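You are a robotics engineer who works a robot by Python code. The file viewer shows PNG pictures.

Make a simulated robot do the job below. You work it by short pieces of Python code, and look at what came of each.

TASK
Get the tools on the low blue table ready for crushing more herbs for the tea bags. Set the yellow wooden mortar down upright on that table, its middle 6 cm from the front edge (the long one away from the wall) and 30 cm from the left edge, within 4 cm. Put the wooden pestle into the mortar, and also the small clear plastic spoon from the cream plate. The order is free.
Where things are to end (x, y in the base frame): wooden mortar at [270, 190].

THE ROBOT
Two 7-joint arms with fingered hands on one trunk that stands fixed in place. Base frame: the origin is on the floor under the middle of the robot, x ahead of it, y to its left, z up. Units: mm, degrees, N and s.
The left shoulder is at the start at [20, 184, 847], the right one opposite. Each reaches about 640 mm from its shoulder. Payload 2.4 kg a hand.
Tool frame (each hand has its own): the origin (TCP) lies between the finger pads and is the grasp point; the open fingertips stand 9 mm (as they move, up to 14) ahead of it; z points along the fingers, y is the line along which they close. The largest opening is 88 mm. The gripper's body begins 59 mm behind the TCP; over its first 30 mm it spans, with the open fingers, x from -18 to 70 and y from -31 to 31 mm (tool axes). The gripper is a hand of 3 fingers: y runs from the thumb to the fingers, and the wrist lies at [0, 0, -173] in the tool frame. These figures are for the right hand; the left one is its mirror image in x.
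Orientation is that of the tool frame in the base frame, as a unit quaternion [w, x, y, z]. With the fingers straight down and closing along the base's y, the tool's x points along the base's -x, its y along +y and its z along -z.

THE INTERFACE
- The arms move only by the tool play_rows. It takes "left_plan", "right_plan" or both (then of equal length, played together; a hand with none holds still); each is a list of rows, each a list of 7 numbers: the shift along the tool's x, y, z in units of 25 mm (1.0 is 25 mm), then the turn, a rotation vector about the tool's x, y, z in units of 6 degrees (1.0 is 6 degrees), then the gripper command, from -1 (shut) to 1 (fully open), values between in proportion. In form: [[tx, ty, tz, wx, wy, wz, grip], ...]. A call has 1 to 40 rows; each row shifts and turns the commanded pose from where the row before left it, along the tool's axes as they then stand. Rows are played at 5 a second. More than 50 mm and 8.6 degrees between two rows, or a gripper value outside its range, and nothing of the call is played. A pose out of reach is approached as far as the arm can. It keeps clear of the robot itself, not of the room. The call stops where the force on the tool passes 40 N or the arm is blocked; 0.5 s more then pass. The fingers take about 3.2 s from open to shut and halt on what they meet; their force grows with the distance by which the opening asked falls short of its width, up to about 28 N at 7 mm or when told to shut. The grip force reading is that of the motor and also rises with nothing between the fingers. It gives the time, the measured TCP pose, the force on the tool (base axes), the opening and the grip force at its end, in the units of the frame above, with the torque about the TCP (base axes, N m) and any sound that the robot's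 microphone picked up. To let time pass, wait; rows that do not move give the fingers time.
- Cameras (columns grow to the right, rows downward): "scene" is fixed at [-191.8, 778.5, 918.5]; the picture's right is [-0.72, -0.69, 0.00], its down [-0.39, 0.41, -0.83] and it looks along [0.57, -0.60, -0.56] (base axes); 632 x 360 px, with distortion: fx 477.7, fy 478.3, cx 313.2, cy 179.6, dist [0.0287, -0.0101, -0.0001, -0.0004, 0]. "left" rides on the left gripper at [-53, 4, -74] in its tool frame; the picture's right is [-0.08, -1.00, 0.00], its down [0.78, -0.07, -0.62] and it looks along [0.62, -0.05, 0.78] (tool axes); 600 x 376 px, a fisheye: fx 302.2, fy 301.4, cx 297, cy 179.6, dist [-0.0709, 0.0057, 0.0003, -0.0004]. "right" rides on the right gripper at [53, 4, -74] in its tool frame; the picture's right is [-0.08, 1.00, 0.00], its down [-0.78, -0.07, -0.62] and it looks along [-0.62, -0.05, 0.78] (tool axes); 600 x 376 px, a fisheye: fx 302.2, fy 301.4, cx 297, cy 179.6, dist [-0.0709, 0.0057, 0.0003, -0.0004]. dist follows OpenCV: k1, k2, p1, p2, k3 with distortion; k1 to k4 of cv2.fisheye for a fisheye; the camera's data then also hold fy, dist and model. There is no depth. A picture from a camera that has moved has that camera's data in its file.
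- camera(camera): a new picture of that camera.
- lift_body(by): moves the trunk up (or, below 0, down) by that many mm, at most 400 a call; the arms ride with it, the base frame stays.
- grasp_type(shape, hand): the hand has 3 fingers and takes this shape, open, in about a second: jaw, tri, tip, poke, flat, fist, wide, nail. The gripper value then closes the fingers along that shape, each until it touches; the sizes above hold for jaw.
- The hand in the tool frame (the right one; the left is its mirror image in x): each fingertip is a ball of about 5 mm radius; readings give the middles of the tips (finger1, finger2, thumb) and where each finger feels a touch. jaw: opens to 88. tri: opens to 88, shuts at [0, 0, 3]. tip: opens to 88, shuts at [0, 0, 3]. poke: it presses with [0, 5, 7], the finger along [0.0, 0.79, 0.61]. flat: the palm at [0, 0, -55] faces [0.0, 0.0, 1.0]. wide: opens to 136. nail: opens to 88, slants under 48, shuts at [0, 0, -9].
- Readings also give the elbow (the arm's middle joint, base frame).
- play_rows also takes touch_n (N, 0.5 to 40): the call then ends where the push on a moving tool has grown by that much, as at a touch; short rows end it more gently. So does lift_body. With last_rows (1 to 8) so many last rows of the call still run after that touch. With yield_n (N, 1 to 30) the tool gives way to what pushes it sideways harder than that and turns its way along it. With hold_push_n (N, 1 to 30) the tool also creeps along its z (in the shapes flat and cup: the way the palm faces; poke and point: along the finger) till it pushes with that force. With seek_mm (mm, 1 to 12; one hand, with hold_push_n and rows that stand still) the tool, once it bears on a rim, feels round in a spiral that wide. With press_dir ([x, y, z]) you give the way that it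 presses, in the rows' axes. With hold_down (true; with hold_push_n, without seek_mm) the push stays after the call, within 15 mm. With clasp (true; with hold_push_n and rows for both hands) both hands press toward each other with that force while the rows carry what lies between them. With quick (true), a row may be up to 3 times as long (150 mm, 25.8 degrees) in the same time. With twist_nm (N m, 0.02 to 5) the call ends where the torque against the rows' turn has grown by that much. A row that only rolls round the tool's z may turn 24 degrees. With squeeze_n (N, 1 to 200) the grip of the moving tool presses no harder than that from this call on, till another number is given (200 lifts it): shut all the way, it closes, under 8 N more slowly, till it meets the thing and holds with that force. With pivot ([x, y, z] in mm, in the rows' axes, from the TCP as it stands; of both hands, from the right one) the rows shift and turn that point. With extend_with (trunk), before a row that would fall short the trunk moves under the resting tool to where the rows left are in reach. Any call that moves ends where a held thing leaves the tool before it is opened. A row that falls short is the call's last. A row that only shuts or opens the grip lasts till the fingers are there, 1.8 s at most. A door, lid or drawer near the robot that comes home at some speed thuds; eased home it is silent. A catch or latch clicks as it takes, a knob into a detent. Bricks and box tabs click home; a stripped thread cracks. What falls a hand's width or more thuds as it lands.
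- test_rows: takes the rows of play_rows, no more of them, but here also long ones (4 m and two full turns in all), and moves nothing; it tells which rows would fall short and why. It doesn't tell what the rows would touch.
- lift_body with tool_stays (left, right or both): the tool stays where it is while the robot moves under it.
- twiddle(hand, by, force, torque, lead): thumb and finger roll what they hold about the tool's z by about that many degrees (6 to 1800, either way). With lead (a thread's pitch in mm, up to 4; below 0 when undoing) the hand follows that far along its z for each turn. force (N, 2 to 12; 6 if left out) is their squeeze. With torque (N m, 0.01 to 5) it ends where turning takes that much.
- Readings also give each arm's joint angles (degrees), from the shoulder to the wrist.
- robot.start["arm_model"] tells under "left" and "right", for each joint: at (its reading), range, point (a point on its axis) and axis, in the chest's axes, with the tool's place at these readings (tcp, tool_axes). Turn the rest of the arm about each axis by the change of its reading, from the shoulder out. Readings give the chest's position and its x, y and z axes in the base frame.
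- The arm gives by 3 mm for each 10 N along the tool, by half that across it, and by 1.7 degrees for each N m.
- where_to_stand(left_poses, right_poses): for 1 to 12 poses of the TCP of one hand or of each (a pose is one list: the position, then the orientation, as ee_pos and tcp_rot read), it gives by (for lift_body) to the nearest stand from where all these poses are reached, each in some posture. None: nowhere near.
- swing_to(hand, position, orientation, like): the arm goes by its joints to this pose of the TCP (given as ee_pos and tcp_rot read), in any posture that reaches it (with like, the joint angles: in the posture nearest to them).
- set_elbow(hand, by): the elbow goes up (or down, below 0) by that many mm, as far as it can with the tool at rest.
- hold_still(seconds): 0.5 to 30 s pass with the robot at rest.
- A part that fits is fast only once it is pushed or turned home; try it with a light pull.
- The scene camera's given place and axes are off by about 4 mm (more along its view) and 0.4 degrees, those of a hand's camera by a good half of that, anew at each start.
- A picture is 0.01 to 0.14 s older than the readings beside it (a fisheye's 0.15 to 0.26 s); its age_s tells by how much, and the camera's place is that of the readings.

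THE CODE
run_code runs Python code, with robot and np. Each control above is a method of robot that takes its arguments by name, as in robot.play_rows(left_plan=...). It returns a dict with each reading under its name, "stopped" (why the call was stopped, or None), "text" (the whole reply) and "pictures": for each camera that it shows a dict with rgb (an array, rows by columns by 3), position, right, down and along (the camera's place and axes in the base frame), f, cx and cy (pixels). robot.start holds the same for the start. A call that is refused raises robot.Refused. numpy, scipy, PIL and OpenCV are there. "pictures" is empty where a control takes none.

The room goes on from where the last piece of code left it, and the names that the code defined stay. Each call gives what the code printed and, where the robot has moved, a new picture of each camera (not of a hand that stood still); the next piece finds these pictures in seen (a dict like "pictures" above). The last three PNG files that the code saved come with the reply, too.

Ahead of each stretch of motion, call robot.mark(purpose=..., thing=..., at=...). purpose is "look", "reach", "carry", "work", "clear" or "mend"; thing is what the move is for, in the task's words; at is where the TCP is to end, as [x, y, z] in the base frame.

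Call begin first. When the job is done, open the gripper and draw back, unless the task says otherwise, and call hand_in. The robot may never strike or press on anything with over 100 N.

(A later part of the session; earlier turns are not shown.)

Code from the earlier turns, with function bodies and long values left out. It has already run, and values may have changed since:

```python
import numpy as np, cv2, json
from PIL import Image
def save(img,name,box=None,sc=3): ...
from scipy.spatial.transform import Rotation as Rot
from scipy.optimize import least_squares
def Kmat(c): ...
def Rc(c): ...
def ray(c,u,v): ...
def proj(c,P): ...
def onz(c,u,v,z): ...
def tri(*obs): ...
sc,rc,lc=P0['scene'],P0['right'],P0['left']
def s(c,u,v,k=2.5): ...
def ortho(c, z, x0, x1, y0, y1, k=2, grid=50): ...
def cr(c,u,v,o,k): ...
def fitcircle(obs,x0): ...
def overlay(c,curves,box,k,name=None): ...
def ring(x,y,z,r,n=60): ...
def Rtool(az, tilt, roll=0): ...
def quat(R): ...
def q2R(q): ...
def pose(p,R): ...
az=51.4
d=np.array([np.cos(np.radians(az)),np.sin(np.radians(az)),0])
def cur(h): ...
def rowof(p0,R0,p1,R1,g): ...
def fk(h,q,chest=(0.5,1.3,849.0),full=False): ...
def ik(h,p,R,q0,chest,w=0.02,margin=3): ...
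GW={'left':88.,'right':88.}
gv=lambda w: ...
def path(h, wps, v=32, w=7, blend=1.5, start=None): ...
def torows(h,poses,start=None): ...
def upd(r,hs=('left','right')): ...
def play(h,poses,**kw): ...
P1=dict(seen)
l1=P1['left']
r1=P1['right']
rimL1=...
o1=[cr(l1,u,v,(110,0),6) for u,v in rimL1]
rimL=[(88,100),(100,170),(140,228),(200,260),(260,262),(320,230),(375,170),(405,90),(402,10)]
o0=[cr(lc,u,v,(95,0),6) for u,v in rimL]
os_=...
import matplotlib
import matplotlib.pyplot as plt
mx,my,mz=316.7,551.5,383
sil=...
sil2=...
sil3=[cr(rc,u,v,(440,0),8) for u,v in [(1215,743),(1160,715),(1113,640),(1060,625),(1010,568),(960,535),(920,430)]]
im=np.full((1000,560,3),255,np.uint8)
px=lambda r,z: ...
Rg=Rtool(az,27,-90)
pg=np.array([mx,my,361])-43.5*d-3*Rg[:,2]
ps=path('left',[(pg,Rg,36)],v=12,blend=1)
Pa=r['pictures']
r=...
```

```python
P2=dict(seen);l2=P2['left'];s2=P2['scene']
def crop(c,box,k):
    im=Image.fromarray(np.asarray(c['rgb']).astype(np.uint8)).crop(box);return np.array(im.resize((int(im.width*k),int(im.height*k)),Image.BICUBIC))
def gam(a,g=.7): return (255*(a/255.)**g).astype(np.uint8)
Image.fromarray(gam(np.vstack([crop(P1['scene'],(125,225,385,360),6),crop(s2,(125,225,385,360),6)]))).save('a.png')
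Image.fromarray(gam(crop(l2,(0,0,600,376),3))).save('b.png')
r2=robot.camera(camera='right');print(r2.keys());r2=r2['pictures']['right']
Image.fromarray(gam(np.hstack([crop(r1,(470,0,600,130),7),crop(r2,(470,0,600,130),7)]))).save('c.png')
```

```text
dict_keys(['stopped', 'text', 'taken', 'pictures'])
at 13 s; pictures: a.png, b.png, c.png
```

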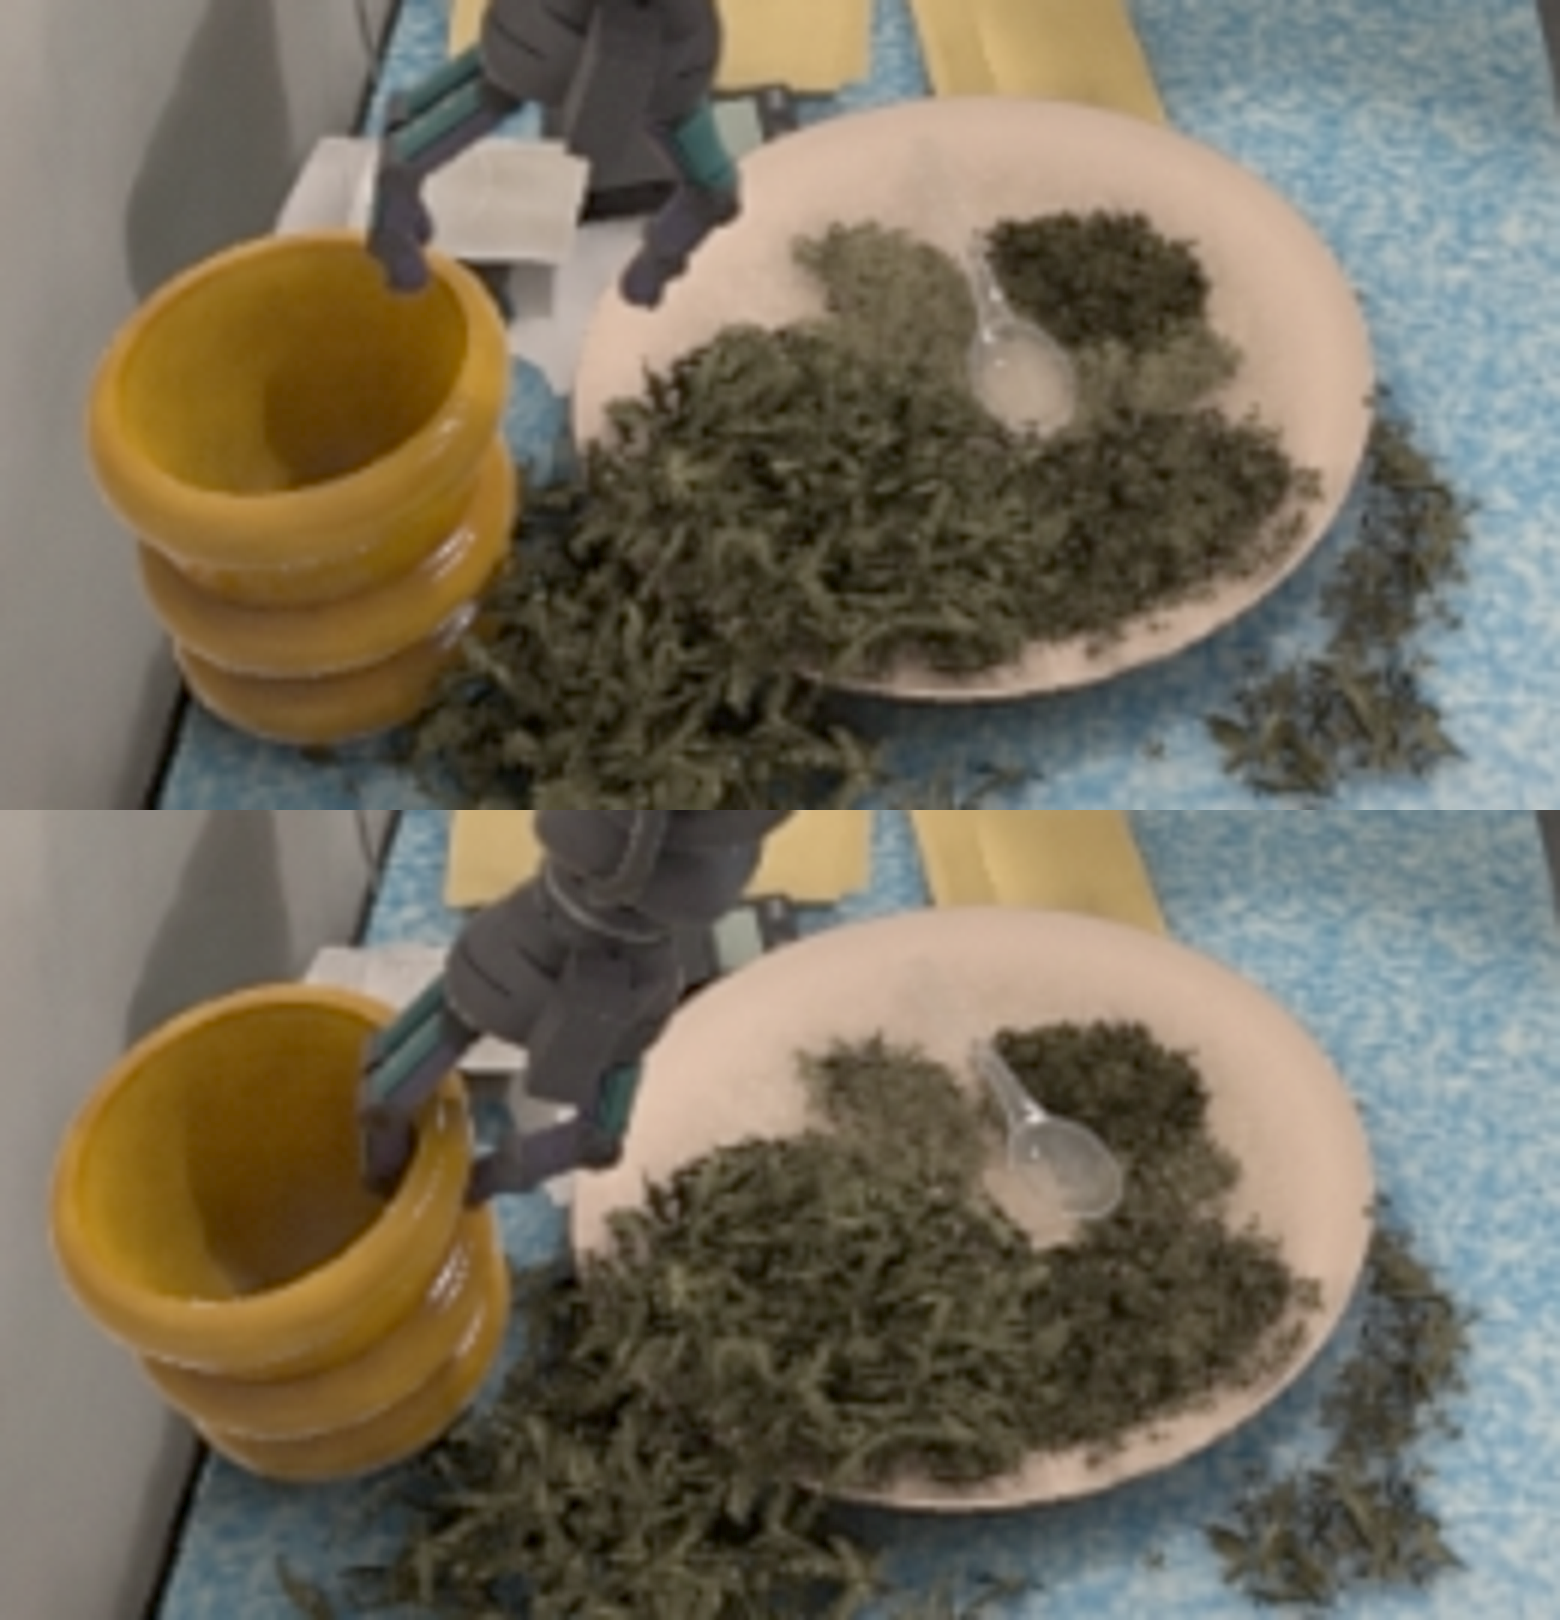

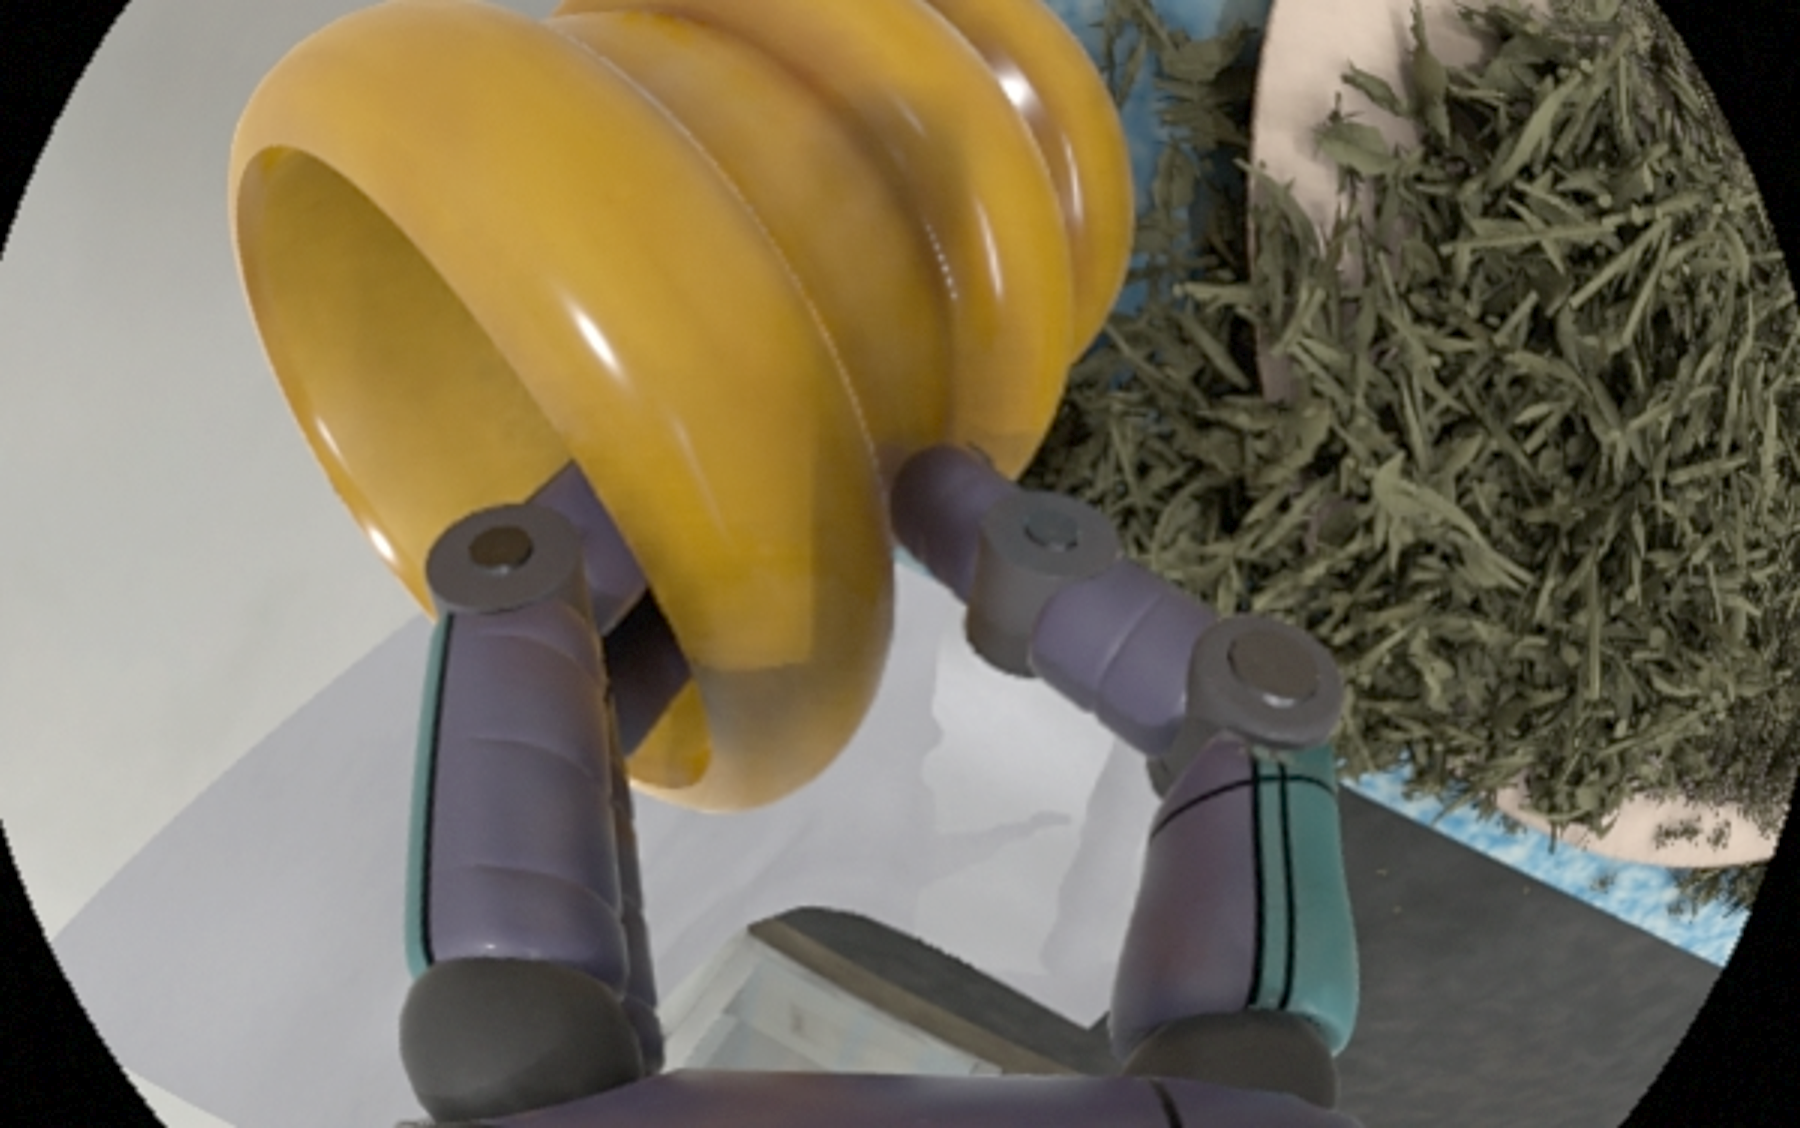

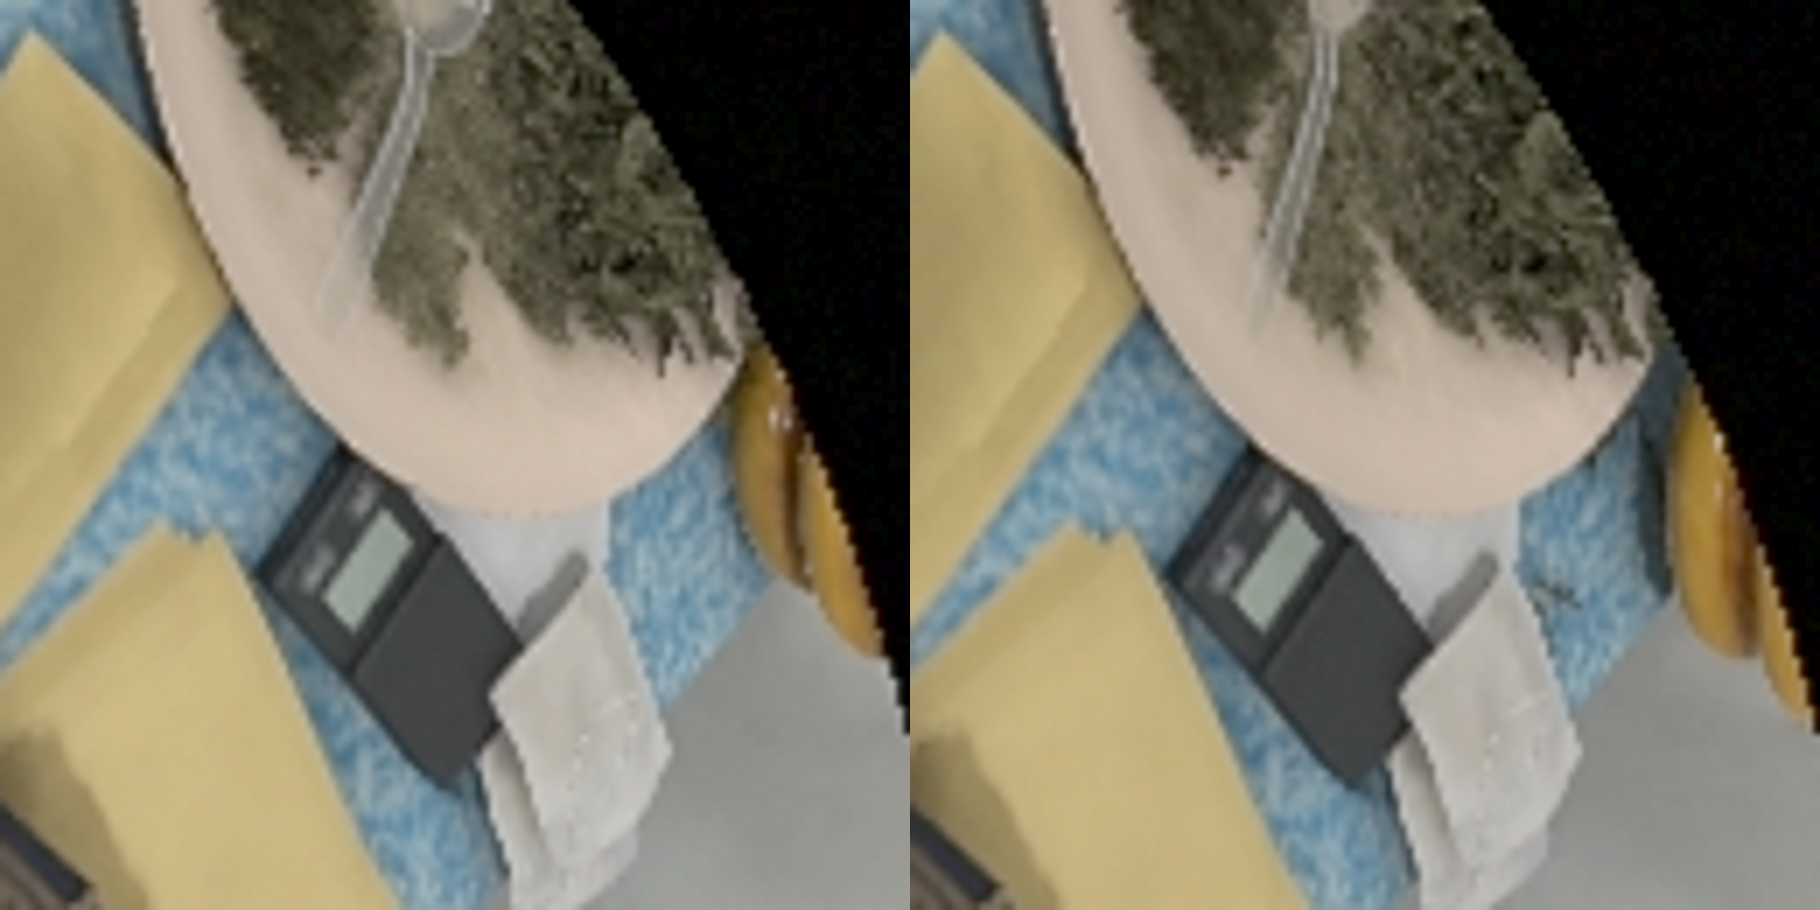

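```python
def fit3d(obs,x0,rad=43.4):
    def f(p):
        n=np.array([p[3],p[4],1]);n/=np.linalg.norm(n);out=[]
        for o in obs:
            oo,dd=ray(*o);q=oo+dd*((p[:3]-oo)@n)/(dd@n);out.append(np.linalg.norm(q-p[:3])-rad)
        return out
    r=least_squares(f,x0);n=np.array([r.x[3],r.x[4],1]);return r.x[:3],n/np.linalg.norm(n),r.fun
ol=[cr(l2,u,v,(0,0),3) for u,v in [(272,146),(240,190),(243,260),(275,350),(330,470),(400,580),(340,175),(420,250),(500,350),(570,450),(650,590),(700,700),(708,760),(680,787)]]
osn=[cr(s2,u,v-810,(125,225),6) for u,v in [(76,1210),(100,1135),(170,1055),(250,1012),(320,1005),(95,1275),(150,1302),(220,1300),(300,1272),(370,1215)]]
for O in (ol,ol+osn):
    c_,n_,e_=fit3d(O,[322,560,390,.1,.1]);print(c_,n_*100,np.degrees(np.arccos(n_[2])),e_)
p,R=cur('left');cT=R.T@(c_-p);nT=R.T@n_;print(cT,nT*100,'base',c_-104*n_)
```

```text
[318.9 557.3 395.5] [-6.3 18.  98.2] 10.986456518062312 [-0.4  1.   1.9 -2.1 -1.2  1.5 -1.  -0.4  0.1  0.6  0.3  0.4 -0.  -1. ]
[318.1 561.3 393.4] [-7.2 16.5 98.4] 10.405495596106284 [ 2.4  3.6  3.6 -1.5 -1.6  1.3  0.7  0.4  0.2  0.3 -0.2  0.2  0.4  0.4
 -0.8 -4.3 -4.2 -1.4 -0.2  2.7  2.3  0.4 -1.2 -2.7]
[ 6.3 52.9 -1.3] [ 16.   53.5 -82.9] base [325.6 544.1 291.2]
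at 13 s; pictures: none, as the robot has not moved
```

```python
def align(a,b):
    ax=np.cross(a,b);return Rot.from_rotvec(ax/np.linalg.norm(ax)*np.arctan2(np.linalg.norm(ax),a@b)).as_matrix()
Rz=lambda a:Rot.from_euler('z',a,degrees=True).as_matrix()
ez=np.array([0,0,1.])
p,R=cur('left');Rl=align(n_,ez)@R;Rp=Rz(-42)@Rl
tgt=np.array([270,188,383.]);pp=tgt-Rp@cT
Rm=Rz(-4)@Rl
ps=path('left',[(p+[0,0,25],R,0),(p+[-4,-18,80],Rm,0),(pp+[4,25,80],Rp,0),(pp+[0,0,22],Rp,0)],v=22,w=4,blend=1.5)
t=robot.test_rows(left_plan=torows('left',ps))['text'];print(len(ps),pp,t)
robot.mark(purpose='carry',thing='wooden mortar',at=[float(x) for x in pp])
if t.startswith('every'): r=play('left',ps)
```

```text
24 [227.1 179.1 352.6] every row is in reach
left fingertips at the last pose, as now bent (base frame): [[238.0, 173.0, 376.0], [234.0, 189.0, 378.0], [223.0, 180.0, 373.0]]
t 17.9 stopped None
   left_ee_pos [226.0, 179.7, 374.9]
   left_tcp_rot [0.124, 0.634, 0.716, 0.266]
   left_ft_force [0.2, 0.0, -2.9]
   left_ft_torque [-0.01, 0.13, -0.01]
   left_gripper_width 7.4
   left_grip_force 28.2
   left_shape jaw
   left_fingertips [[-7.5, 10.4, 4.2], [8.4, 10.2, 4.0], [-0.5, -4.4, 0.5]]
   left_touch [[-8.3, 7.5, 3.3], [8.7, 8.0, 3.4], [-1.8, -3.0, 2.4]]
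   left_joint angles [77.4, -10.2, 2.9, 112.5, 24.1, 67.5, -0.9]
   left_elbow [244.1, 142.8, 716.1]
   left joints allow a turn about the tool's z of [180.0, -290.0]
   trunk travel left (down, up) [-1.0, 829.0]
   chest position [1.1, 0.0, 791.5]
   stops so far 1, the hardest at 75 N
at 18 s; pictures: scene, left
```

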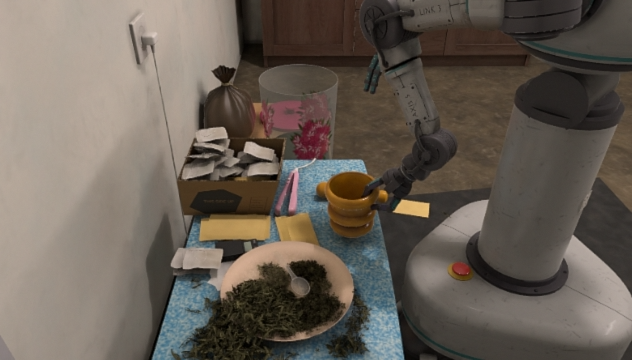

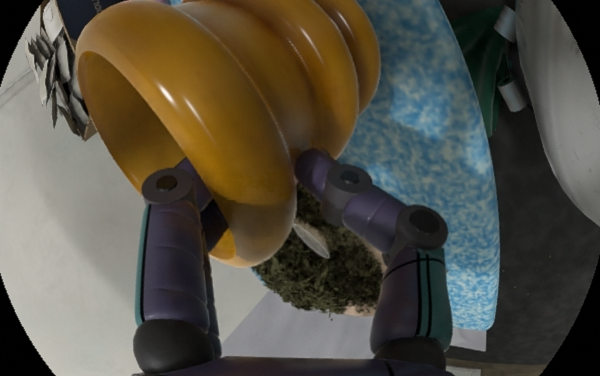

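```python
P3=dict(seen);l3=P3['left'];s3=P3['scene']
p,R=cur('left');c3=p+R@cT;print(c3,R@nT*100)
def mort(c): return [ring(c[0],c[1],c[2],43.4),ring(c[0],c[1],c[2]-11,53),ring(c[0],c[1],c[2]-58,49),ring(c[0],c[1],c[2]-93,44)]
a=overlay(s3,mort(c3),(305,155,405,255),8);b=overlay(sc,mort([mx,my,mz]),(125,255,225,355),8)
Image.fromarray(gam(np.hstack([a,b]))).save('a.png')
overlay(l3,mort(c3),(0,0,600,376),3,'b.png')
```

```text
[268.8 188.5 405.4] [ -0.3  -0.  100. ]
at 18 s; pictures: a.png, b.png
```

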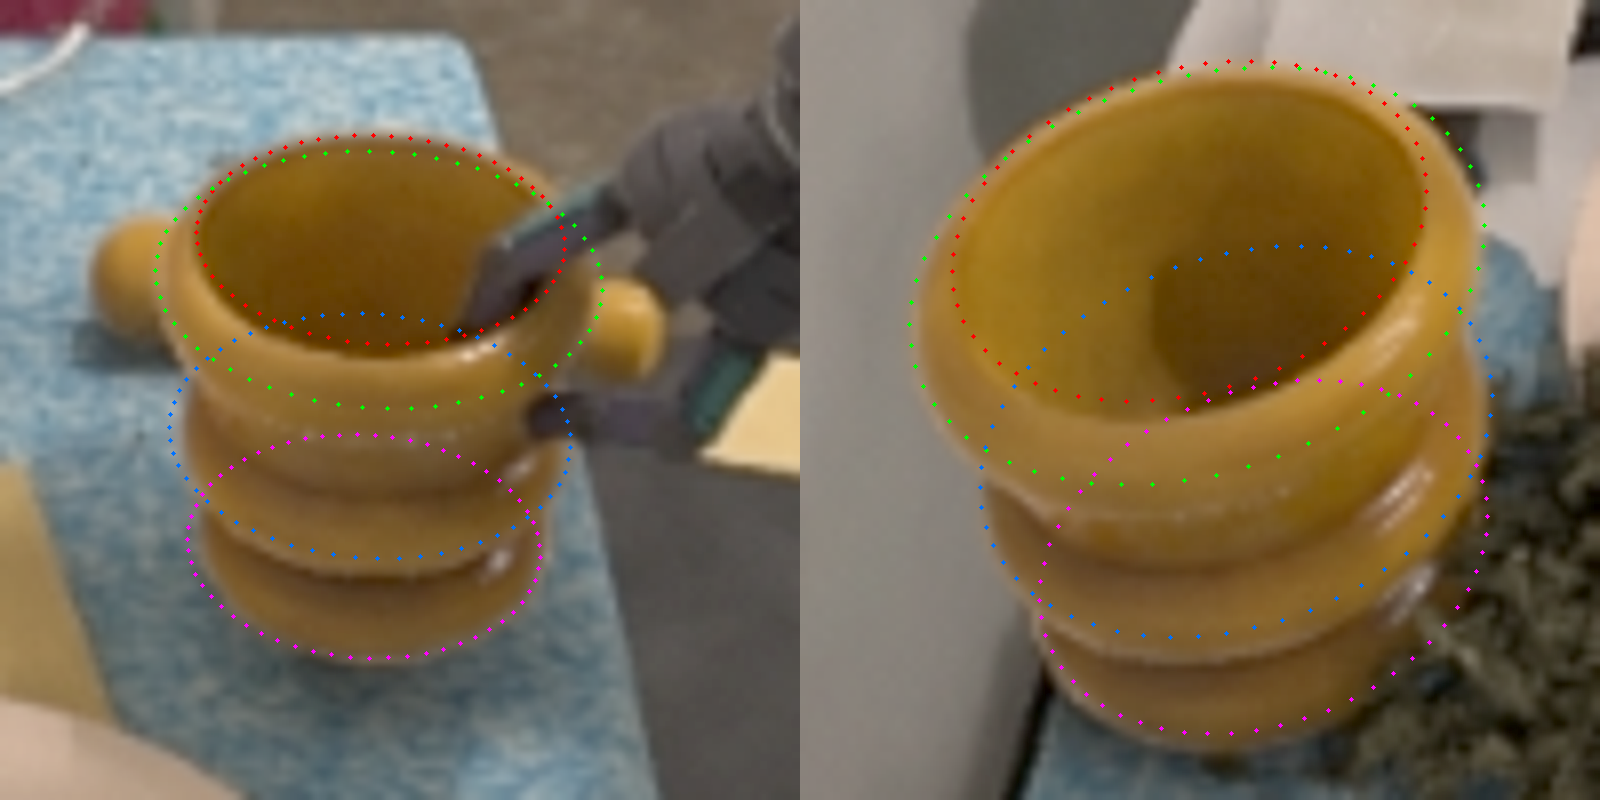

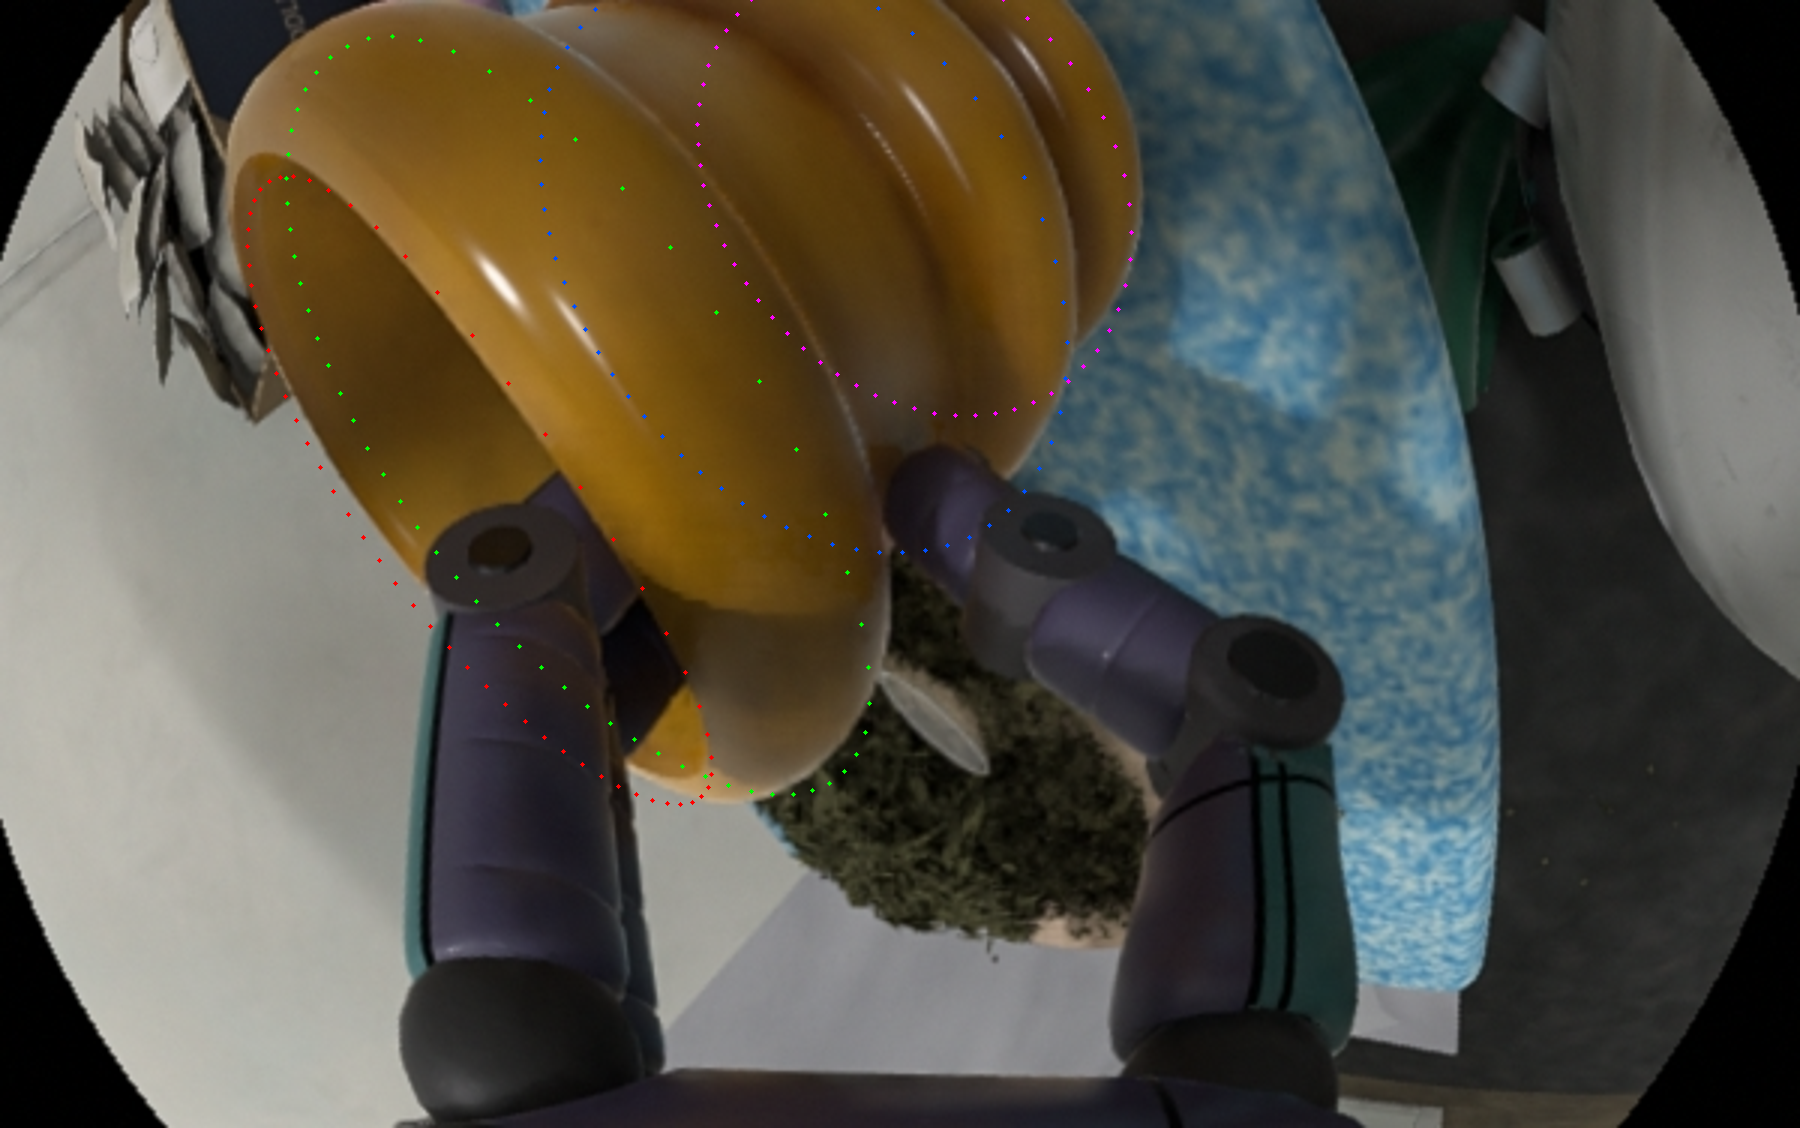

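```python
p,R=cur('left')
dz=np.cumsum([4,4,4,3,2,2,2,1.5,1.5,1.5,1.5,1.5,1.5,1.5,1.5])
r=play('left',[(p+[0,0,-z],R,0) for z in dz],touch_n=2.5)
```

```text
t 21.2 stopped stopped in row 11 (left hand): the force on the tool changed by as much as was asked; the commanded pose now lies on the row's line, as far along as the tool got
   left_ee_pos [226.0, 180.1, 352.4]
   left_tcp_rot [0.124, 0.634, 0.715, 0.266]
   left_ft_force [0.5, 0.6, -1.3]
   left_ft_torque [0.05, 0.1, -0.01]
   left_gripper_width 7.5
   left_grip_force 27.9
   left_shape jaw
   left_fingertips [[-7.5, 10.4, 4.2], [8.4, 10.2, 4.0], [-0.5, -4.4, 0.5]]
   left_touch [[-7.3, 7.8, 2.8], [7.7, 6.7, 2.4], [-1.0, -3.5, 3.0]]
   left_joint angles [72.4, -9.9, 1.9, 105.5, 24.1, 65.7, -1.9]
   left_elbow [234.6, 144.4, 691.3]
   left joints allow a turn about the tool's z of [180.0, -290.0]
   trunk travel left (down, up) [-1.0, 829.0]
   chest position [1.0, 0.0, 791.5]
   stops so far 1, the hardest at 75 N
   stopped in row 11 (left hand) the force on the tool changed by as much as was asked; the commanded pose now lies on the row's line, as far along as the tool got
at 21 s; pictures: scene, left
```

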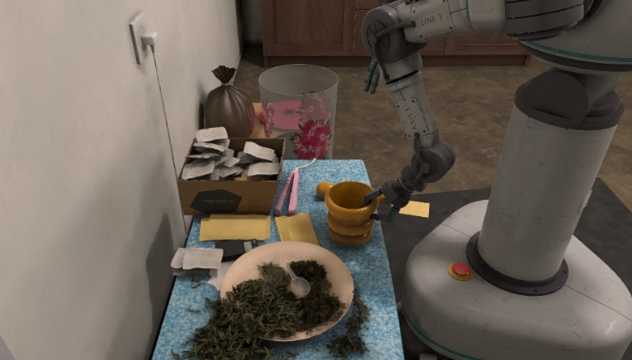

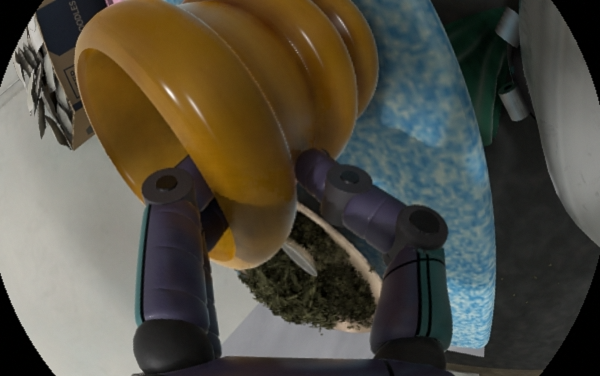

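```python
P4=dict(seen);l4=P4['left'];s4=P4['scene']
p,R=cur('left')
robot.mark(purpose='clear',thing='wooden mortar',at=[float(x) for x in p+[-16,0,75]])
r=play('left',[(p+[0,0,-z],R,g) for z,g in[(.5,3.5),(1,7),(1.3,10.5),(1.3,15),(1.3,20),(1.3,25),(1.3,30),(1.3,35)]])
Image.fromarray(gam(crop(s4,(255,235,335,310),14))).save('a.png')
Image.fromarray(gam(np.hstack([crop(l3,(270,190,350,280),10),crop(l4,(270,190,350,280),10)]))).save('b.png')
r4=robot.camera(camera='right')['pictures']['right']
Image.fromarray(gam(crop(r4,(490,0,560,70),14))).save('c.png')
```

```text
t 24.1 stopped None
   left_ee_pos [225.7, 180.2, 350.8]
   left_tcp_rot [0.124, 0.633, 0.716, 0.268]
   left_ft_force [-0.2, 0.7, -0.6]
   left_mean force [0.03, -0.05, 0.12]
   left_ft_torque [0.01, -0.01, -0.03]
   left_gripper_width 34.3
   left_grip_force 0.1
   left_shape jaw
   left_fingertips [[-8.7, 22.7, 3.8], [8.8, 23.1, 4.1], [-0.6, -23.5, 2.7]]
   left_joint angles [72.1, -9.9, 1.9, 105.2, 23.9, 65.7, -1.8]
   left_elbow [235.6, 142.4, 692.2]
   left joints allow a turn about the tool's z of [180.0, -290.0]
   trunk travel left (down, up) [-1.0, 829.0]
   chest position [1.0, -0.1, 791.5]
   stops so far 1, the hardest at 75 N
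at 24 s; pictures: scene, left, a.png, b.png, c.png
```

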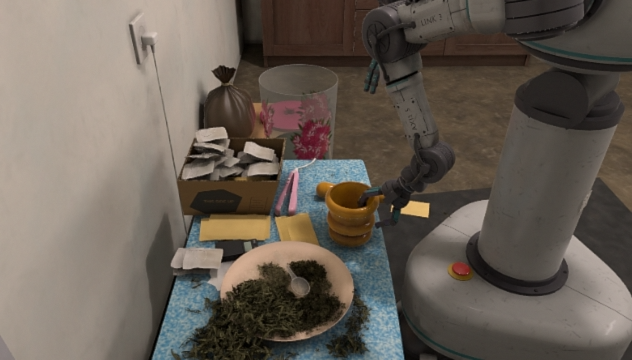

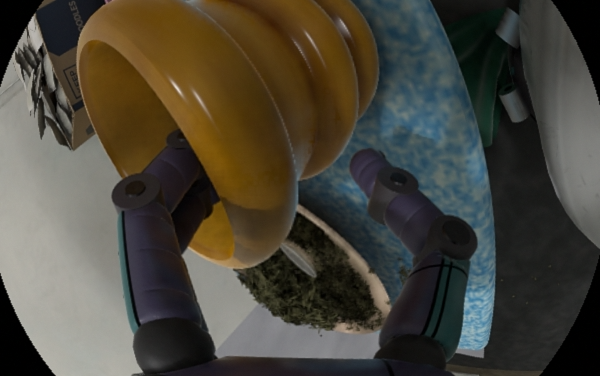

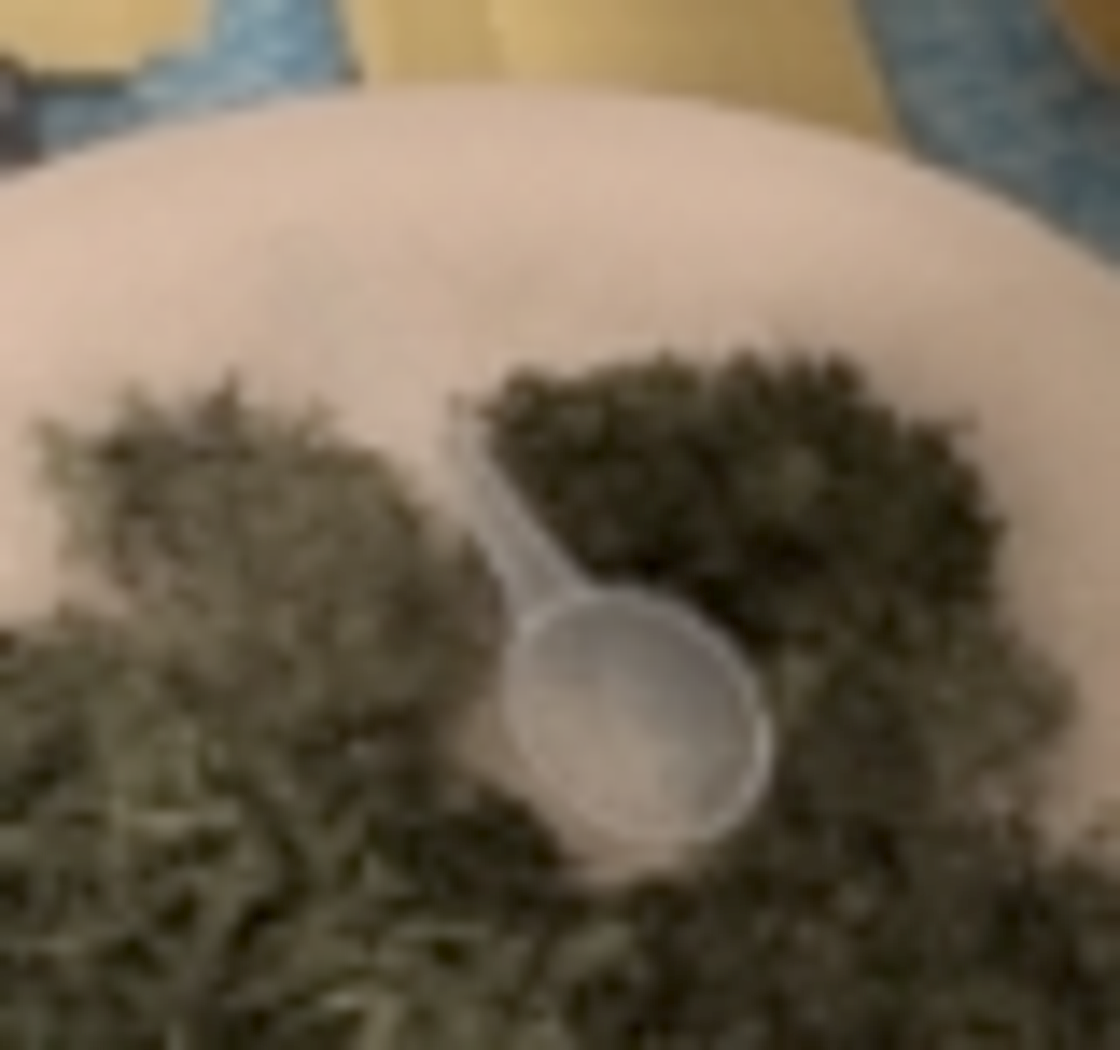

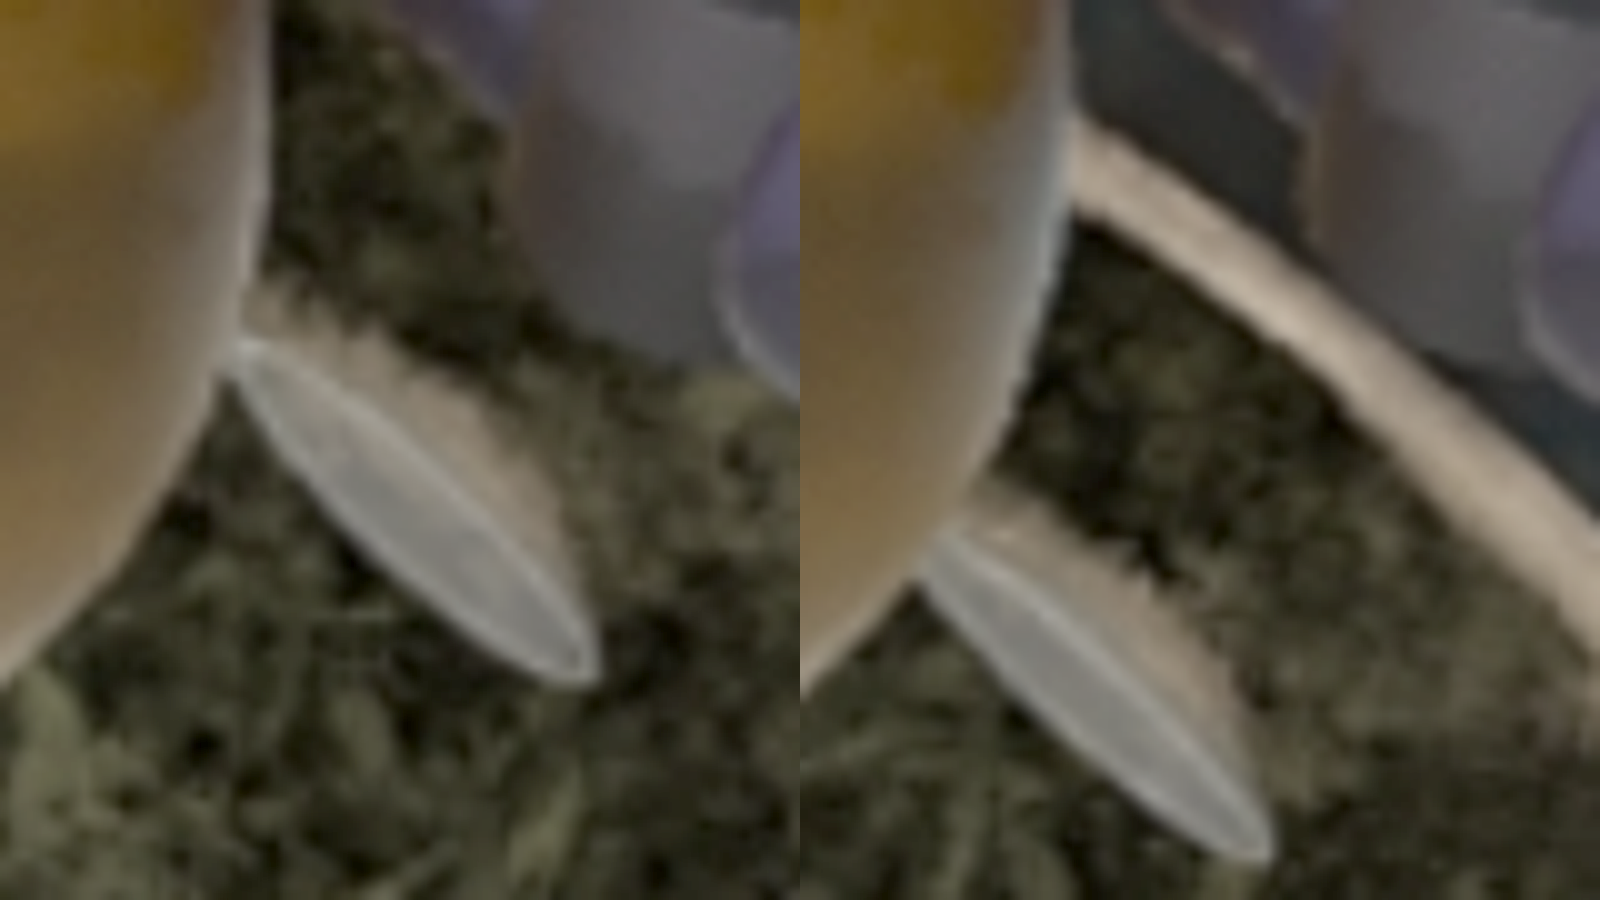

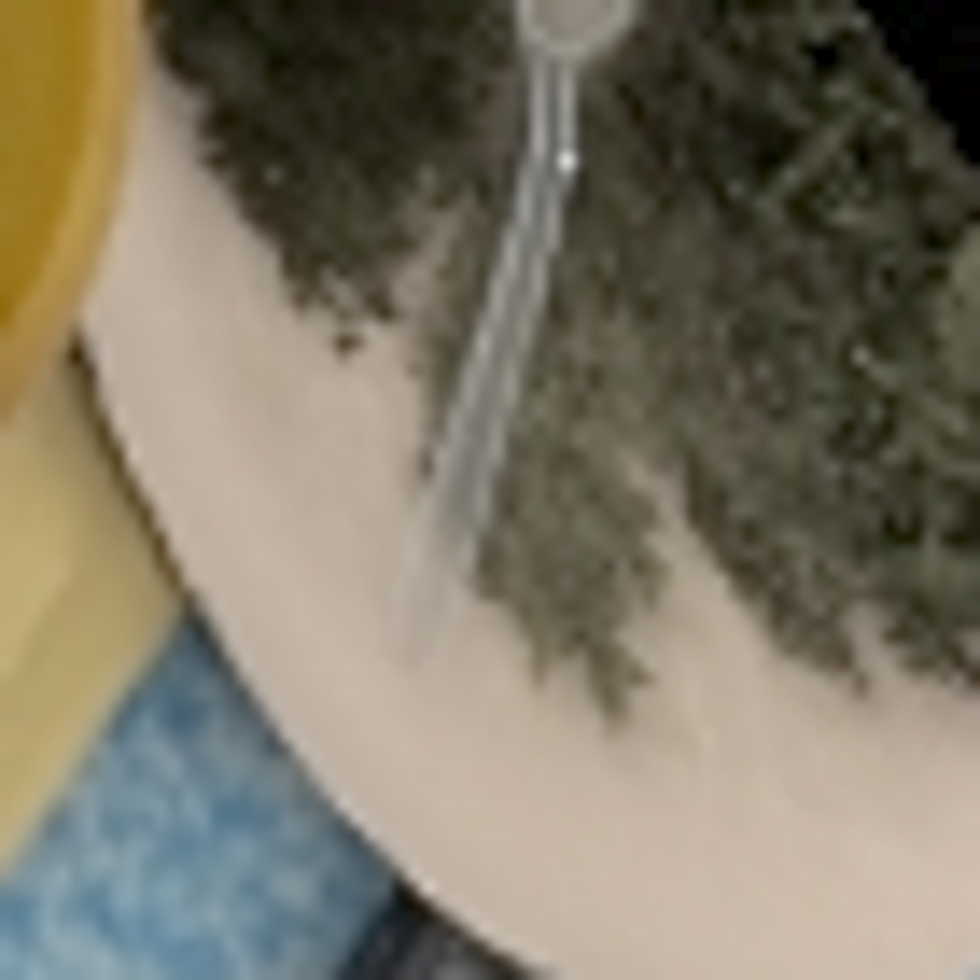

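```python
o=(255,235)
print('tip',tri(cr(s4,715,838,o,14),cr(l3,595,680,(270,190),10),cr(l4,470,858,(270,190),10)))
print('neck',tri(cr(s4,555,598,o,14),cr(l3,235,345,(270,190),10),cr(r4,555,55,(490,0),14)))
print('neck2',tri(cr(l3,235,345,(270,190),10),cr(r4,555,55,(490,0),14)))
print('end',tri(cr(s4,290,240,o,14),cr(r4,410,665,(490,0),14)))
Image.fromarray(np.hstack([crop(rc,(280,0,400,110),7),crop(r1,(280,0,400,110),7)])).save('a.png')
Image.fromarray(np.hstack([crop(sc,(305,160,400,230),10),crop(lc,(425,0,495,70),10)])).save('b.png')
```

```text
tip (array([210.5, 374.6, 295.8]), [0.5, 0.7, 0.5])
neck (array([255.9, 357.3, 292.7]), [0.6, 1.6, 1.9])
neck2 (array([255.2, 351.1, 297.4]), [1.0, 1.0])
end (array([328. , 337.1, 294.4]), [0.6, 0.6])
at 24 s; pictures: a.png, b.png
```

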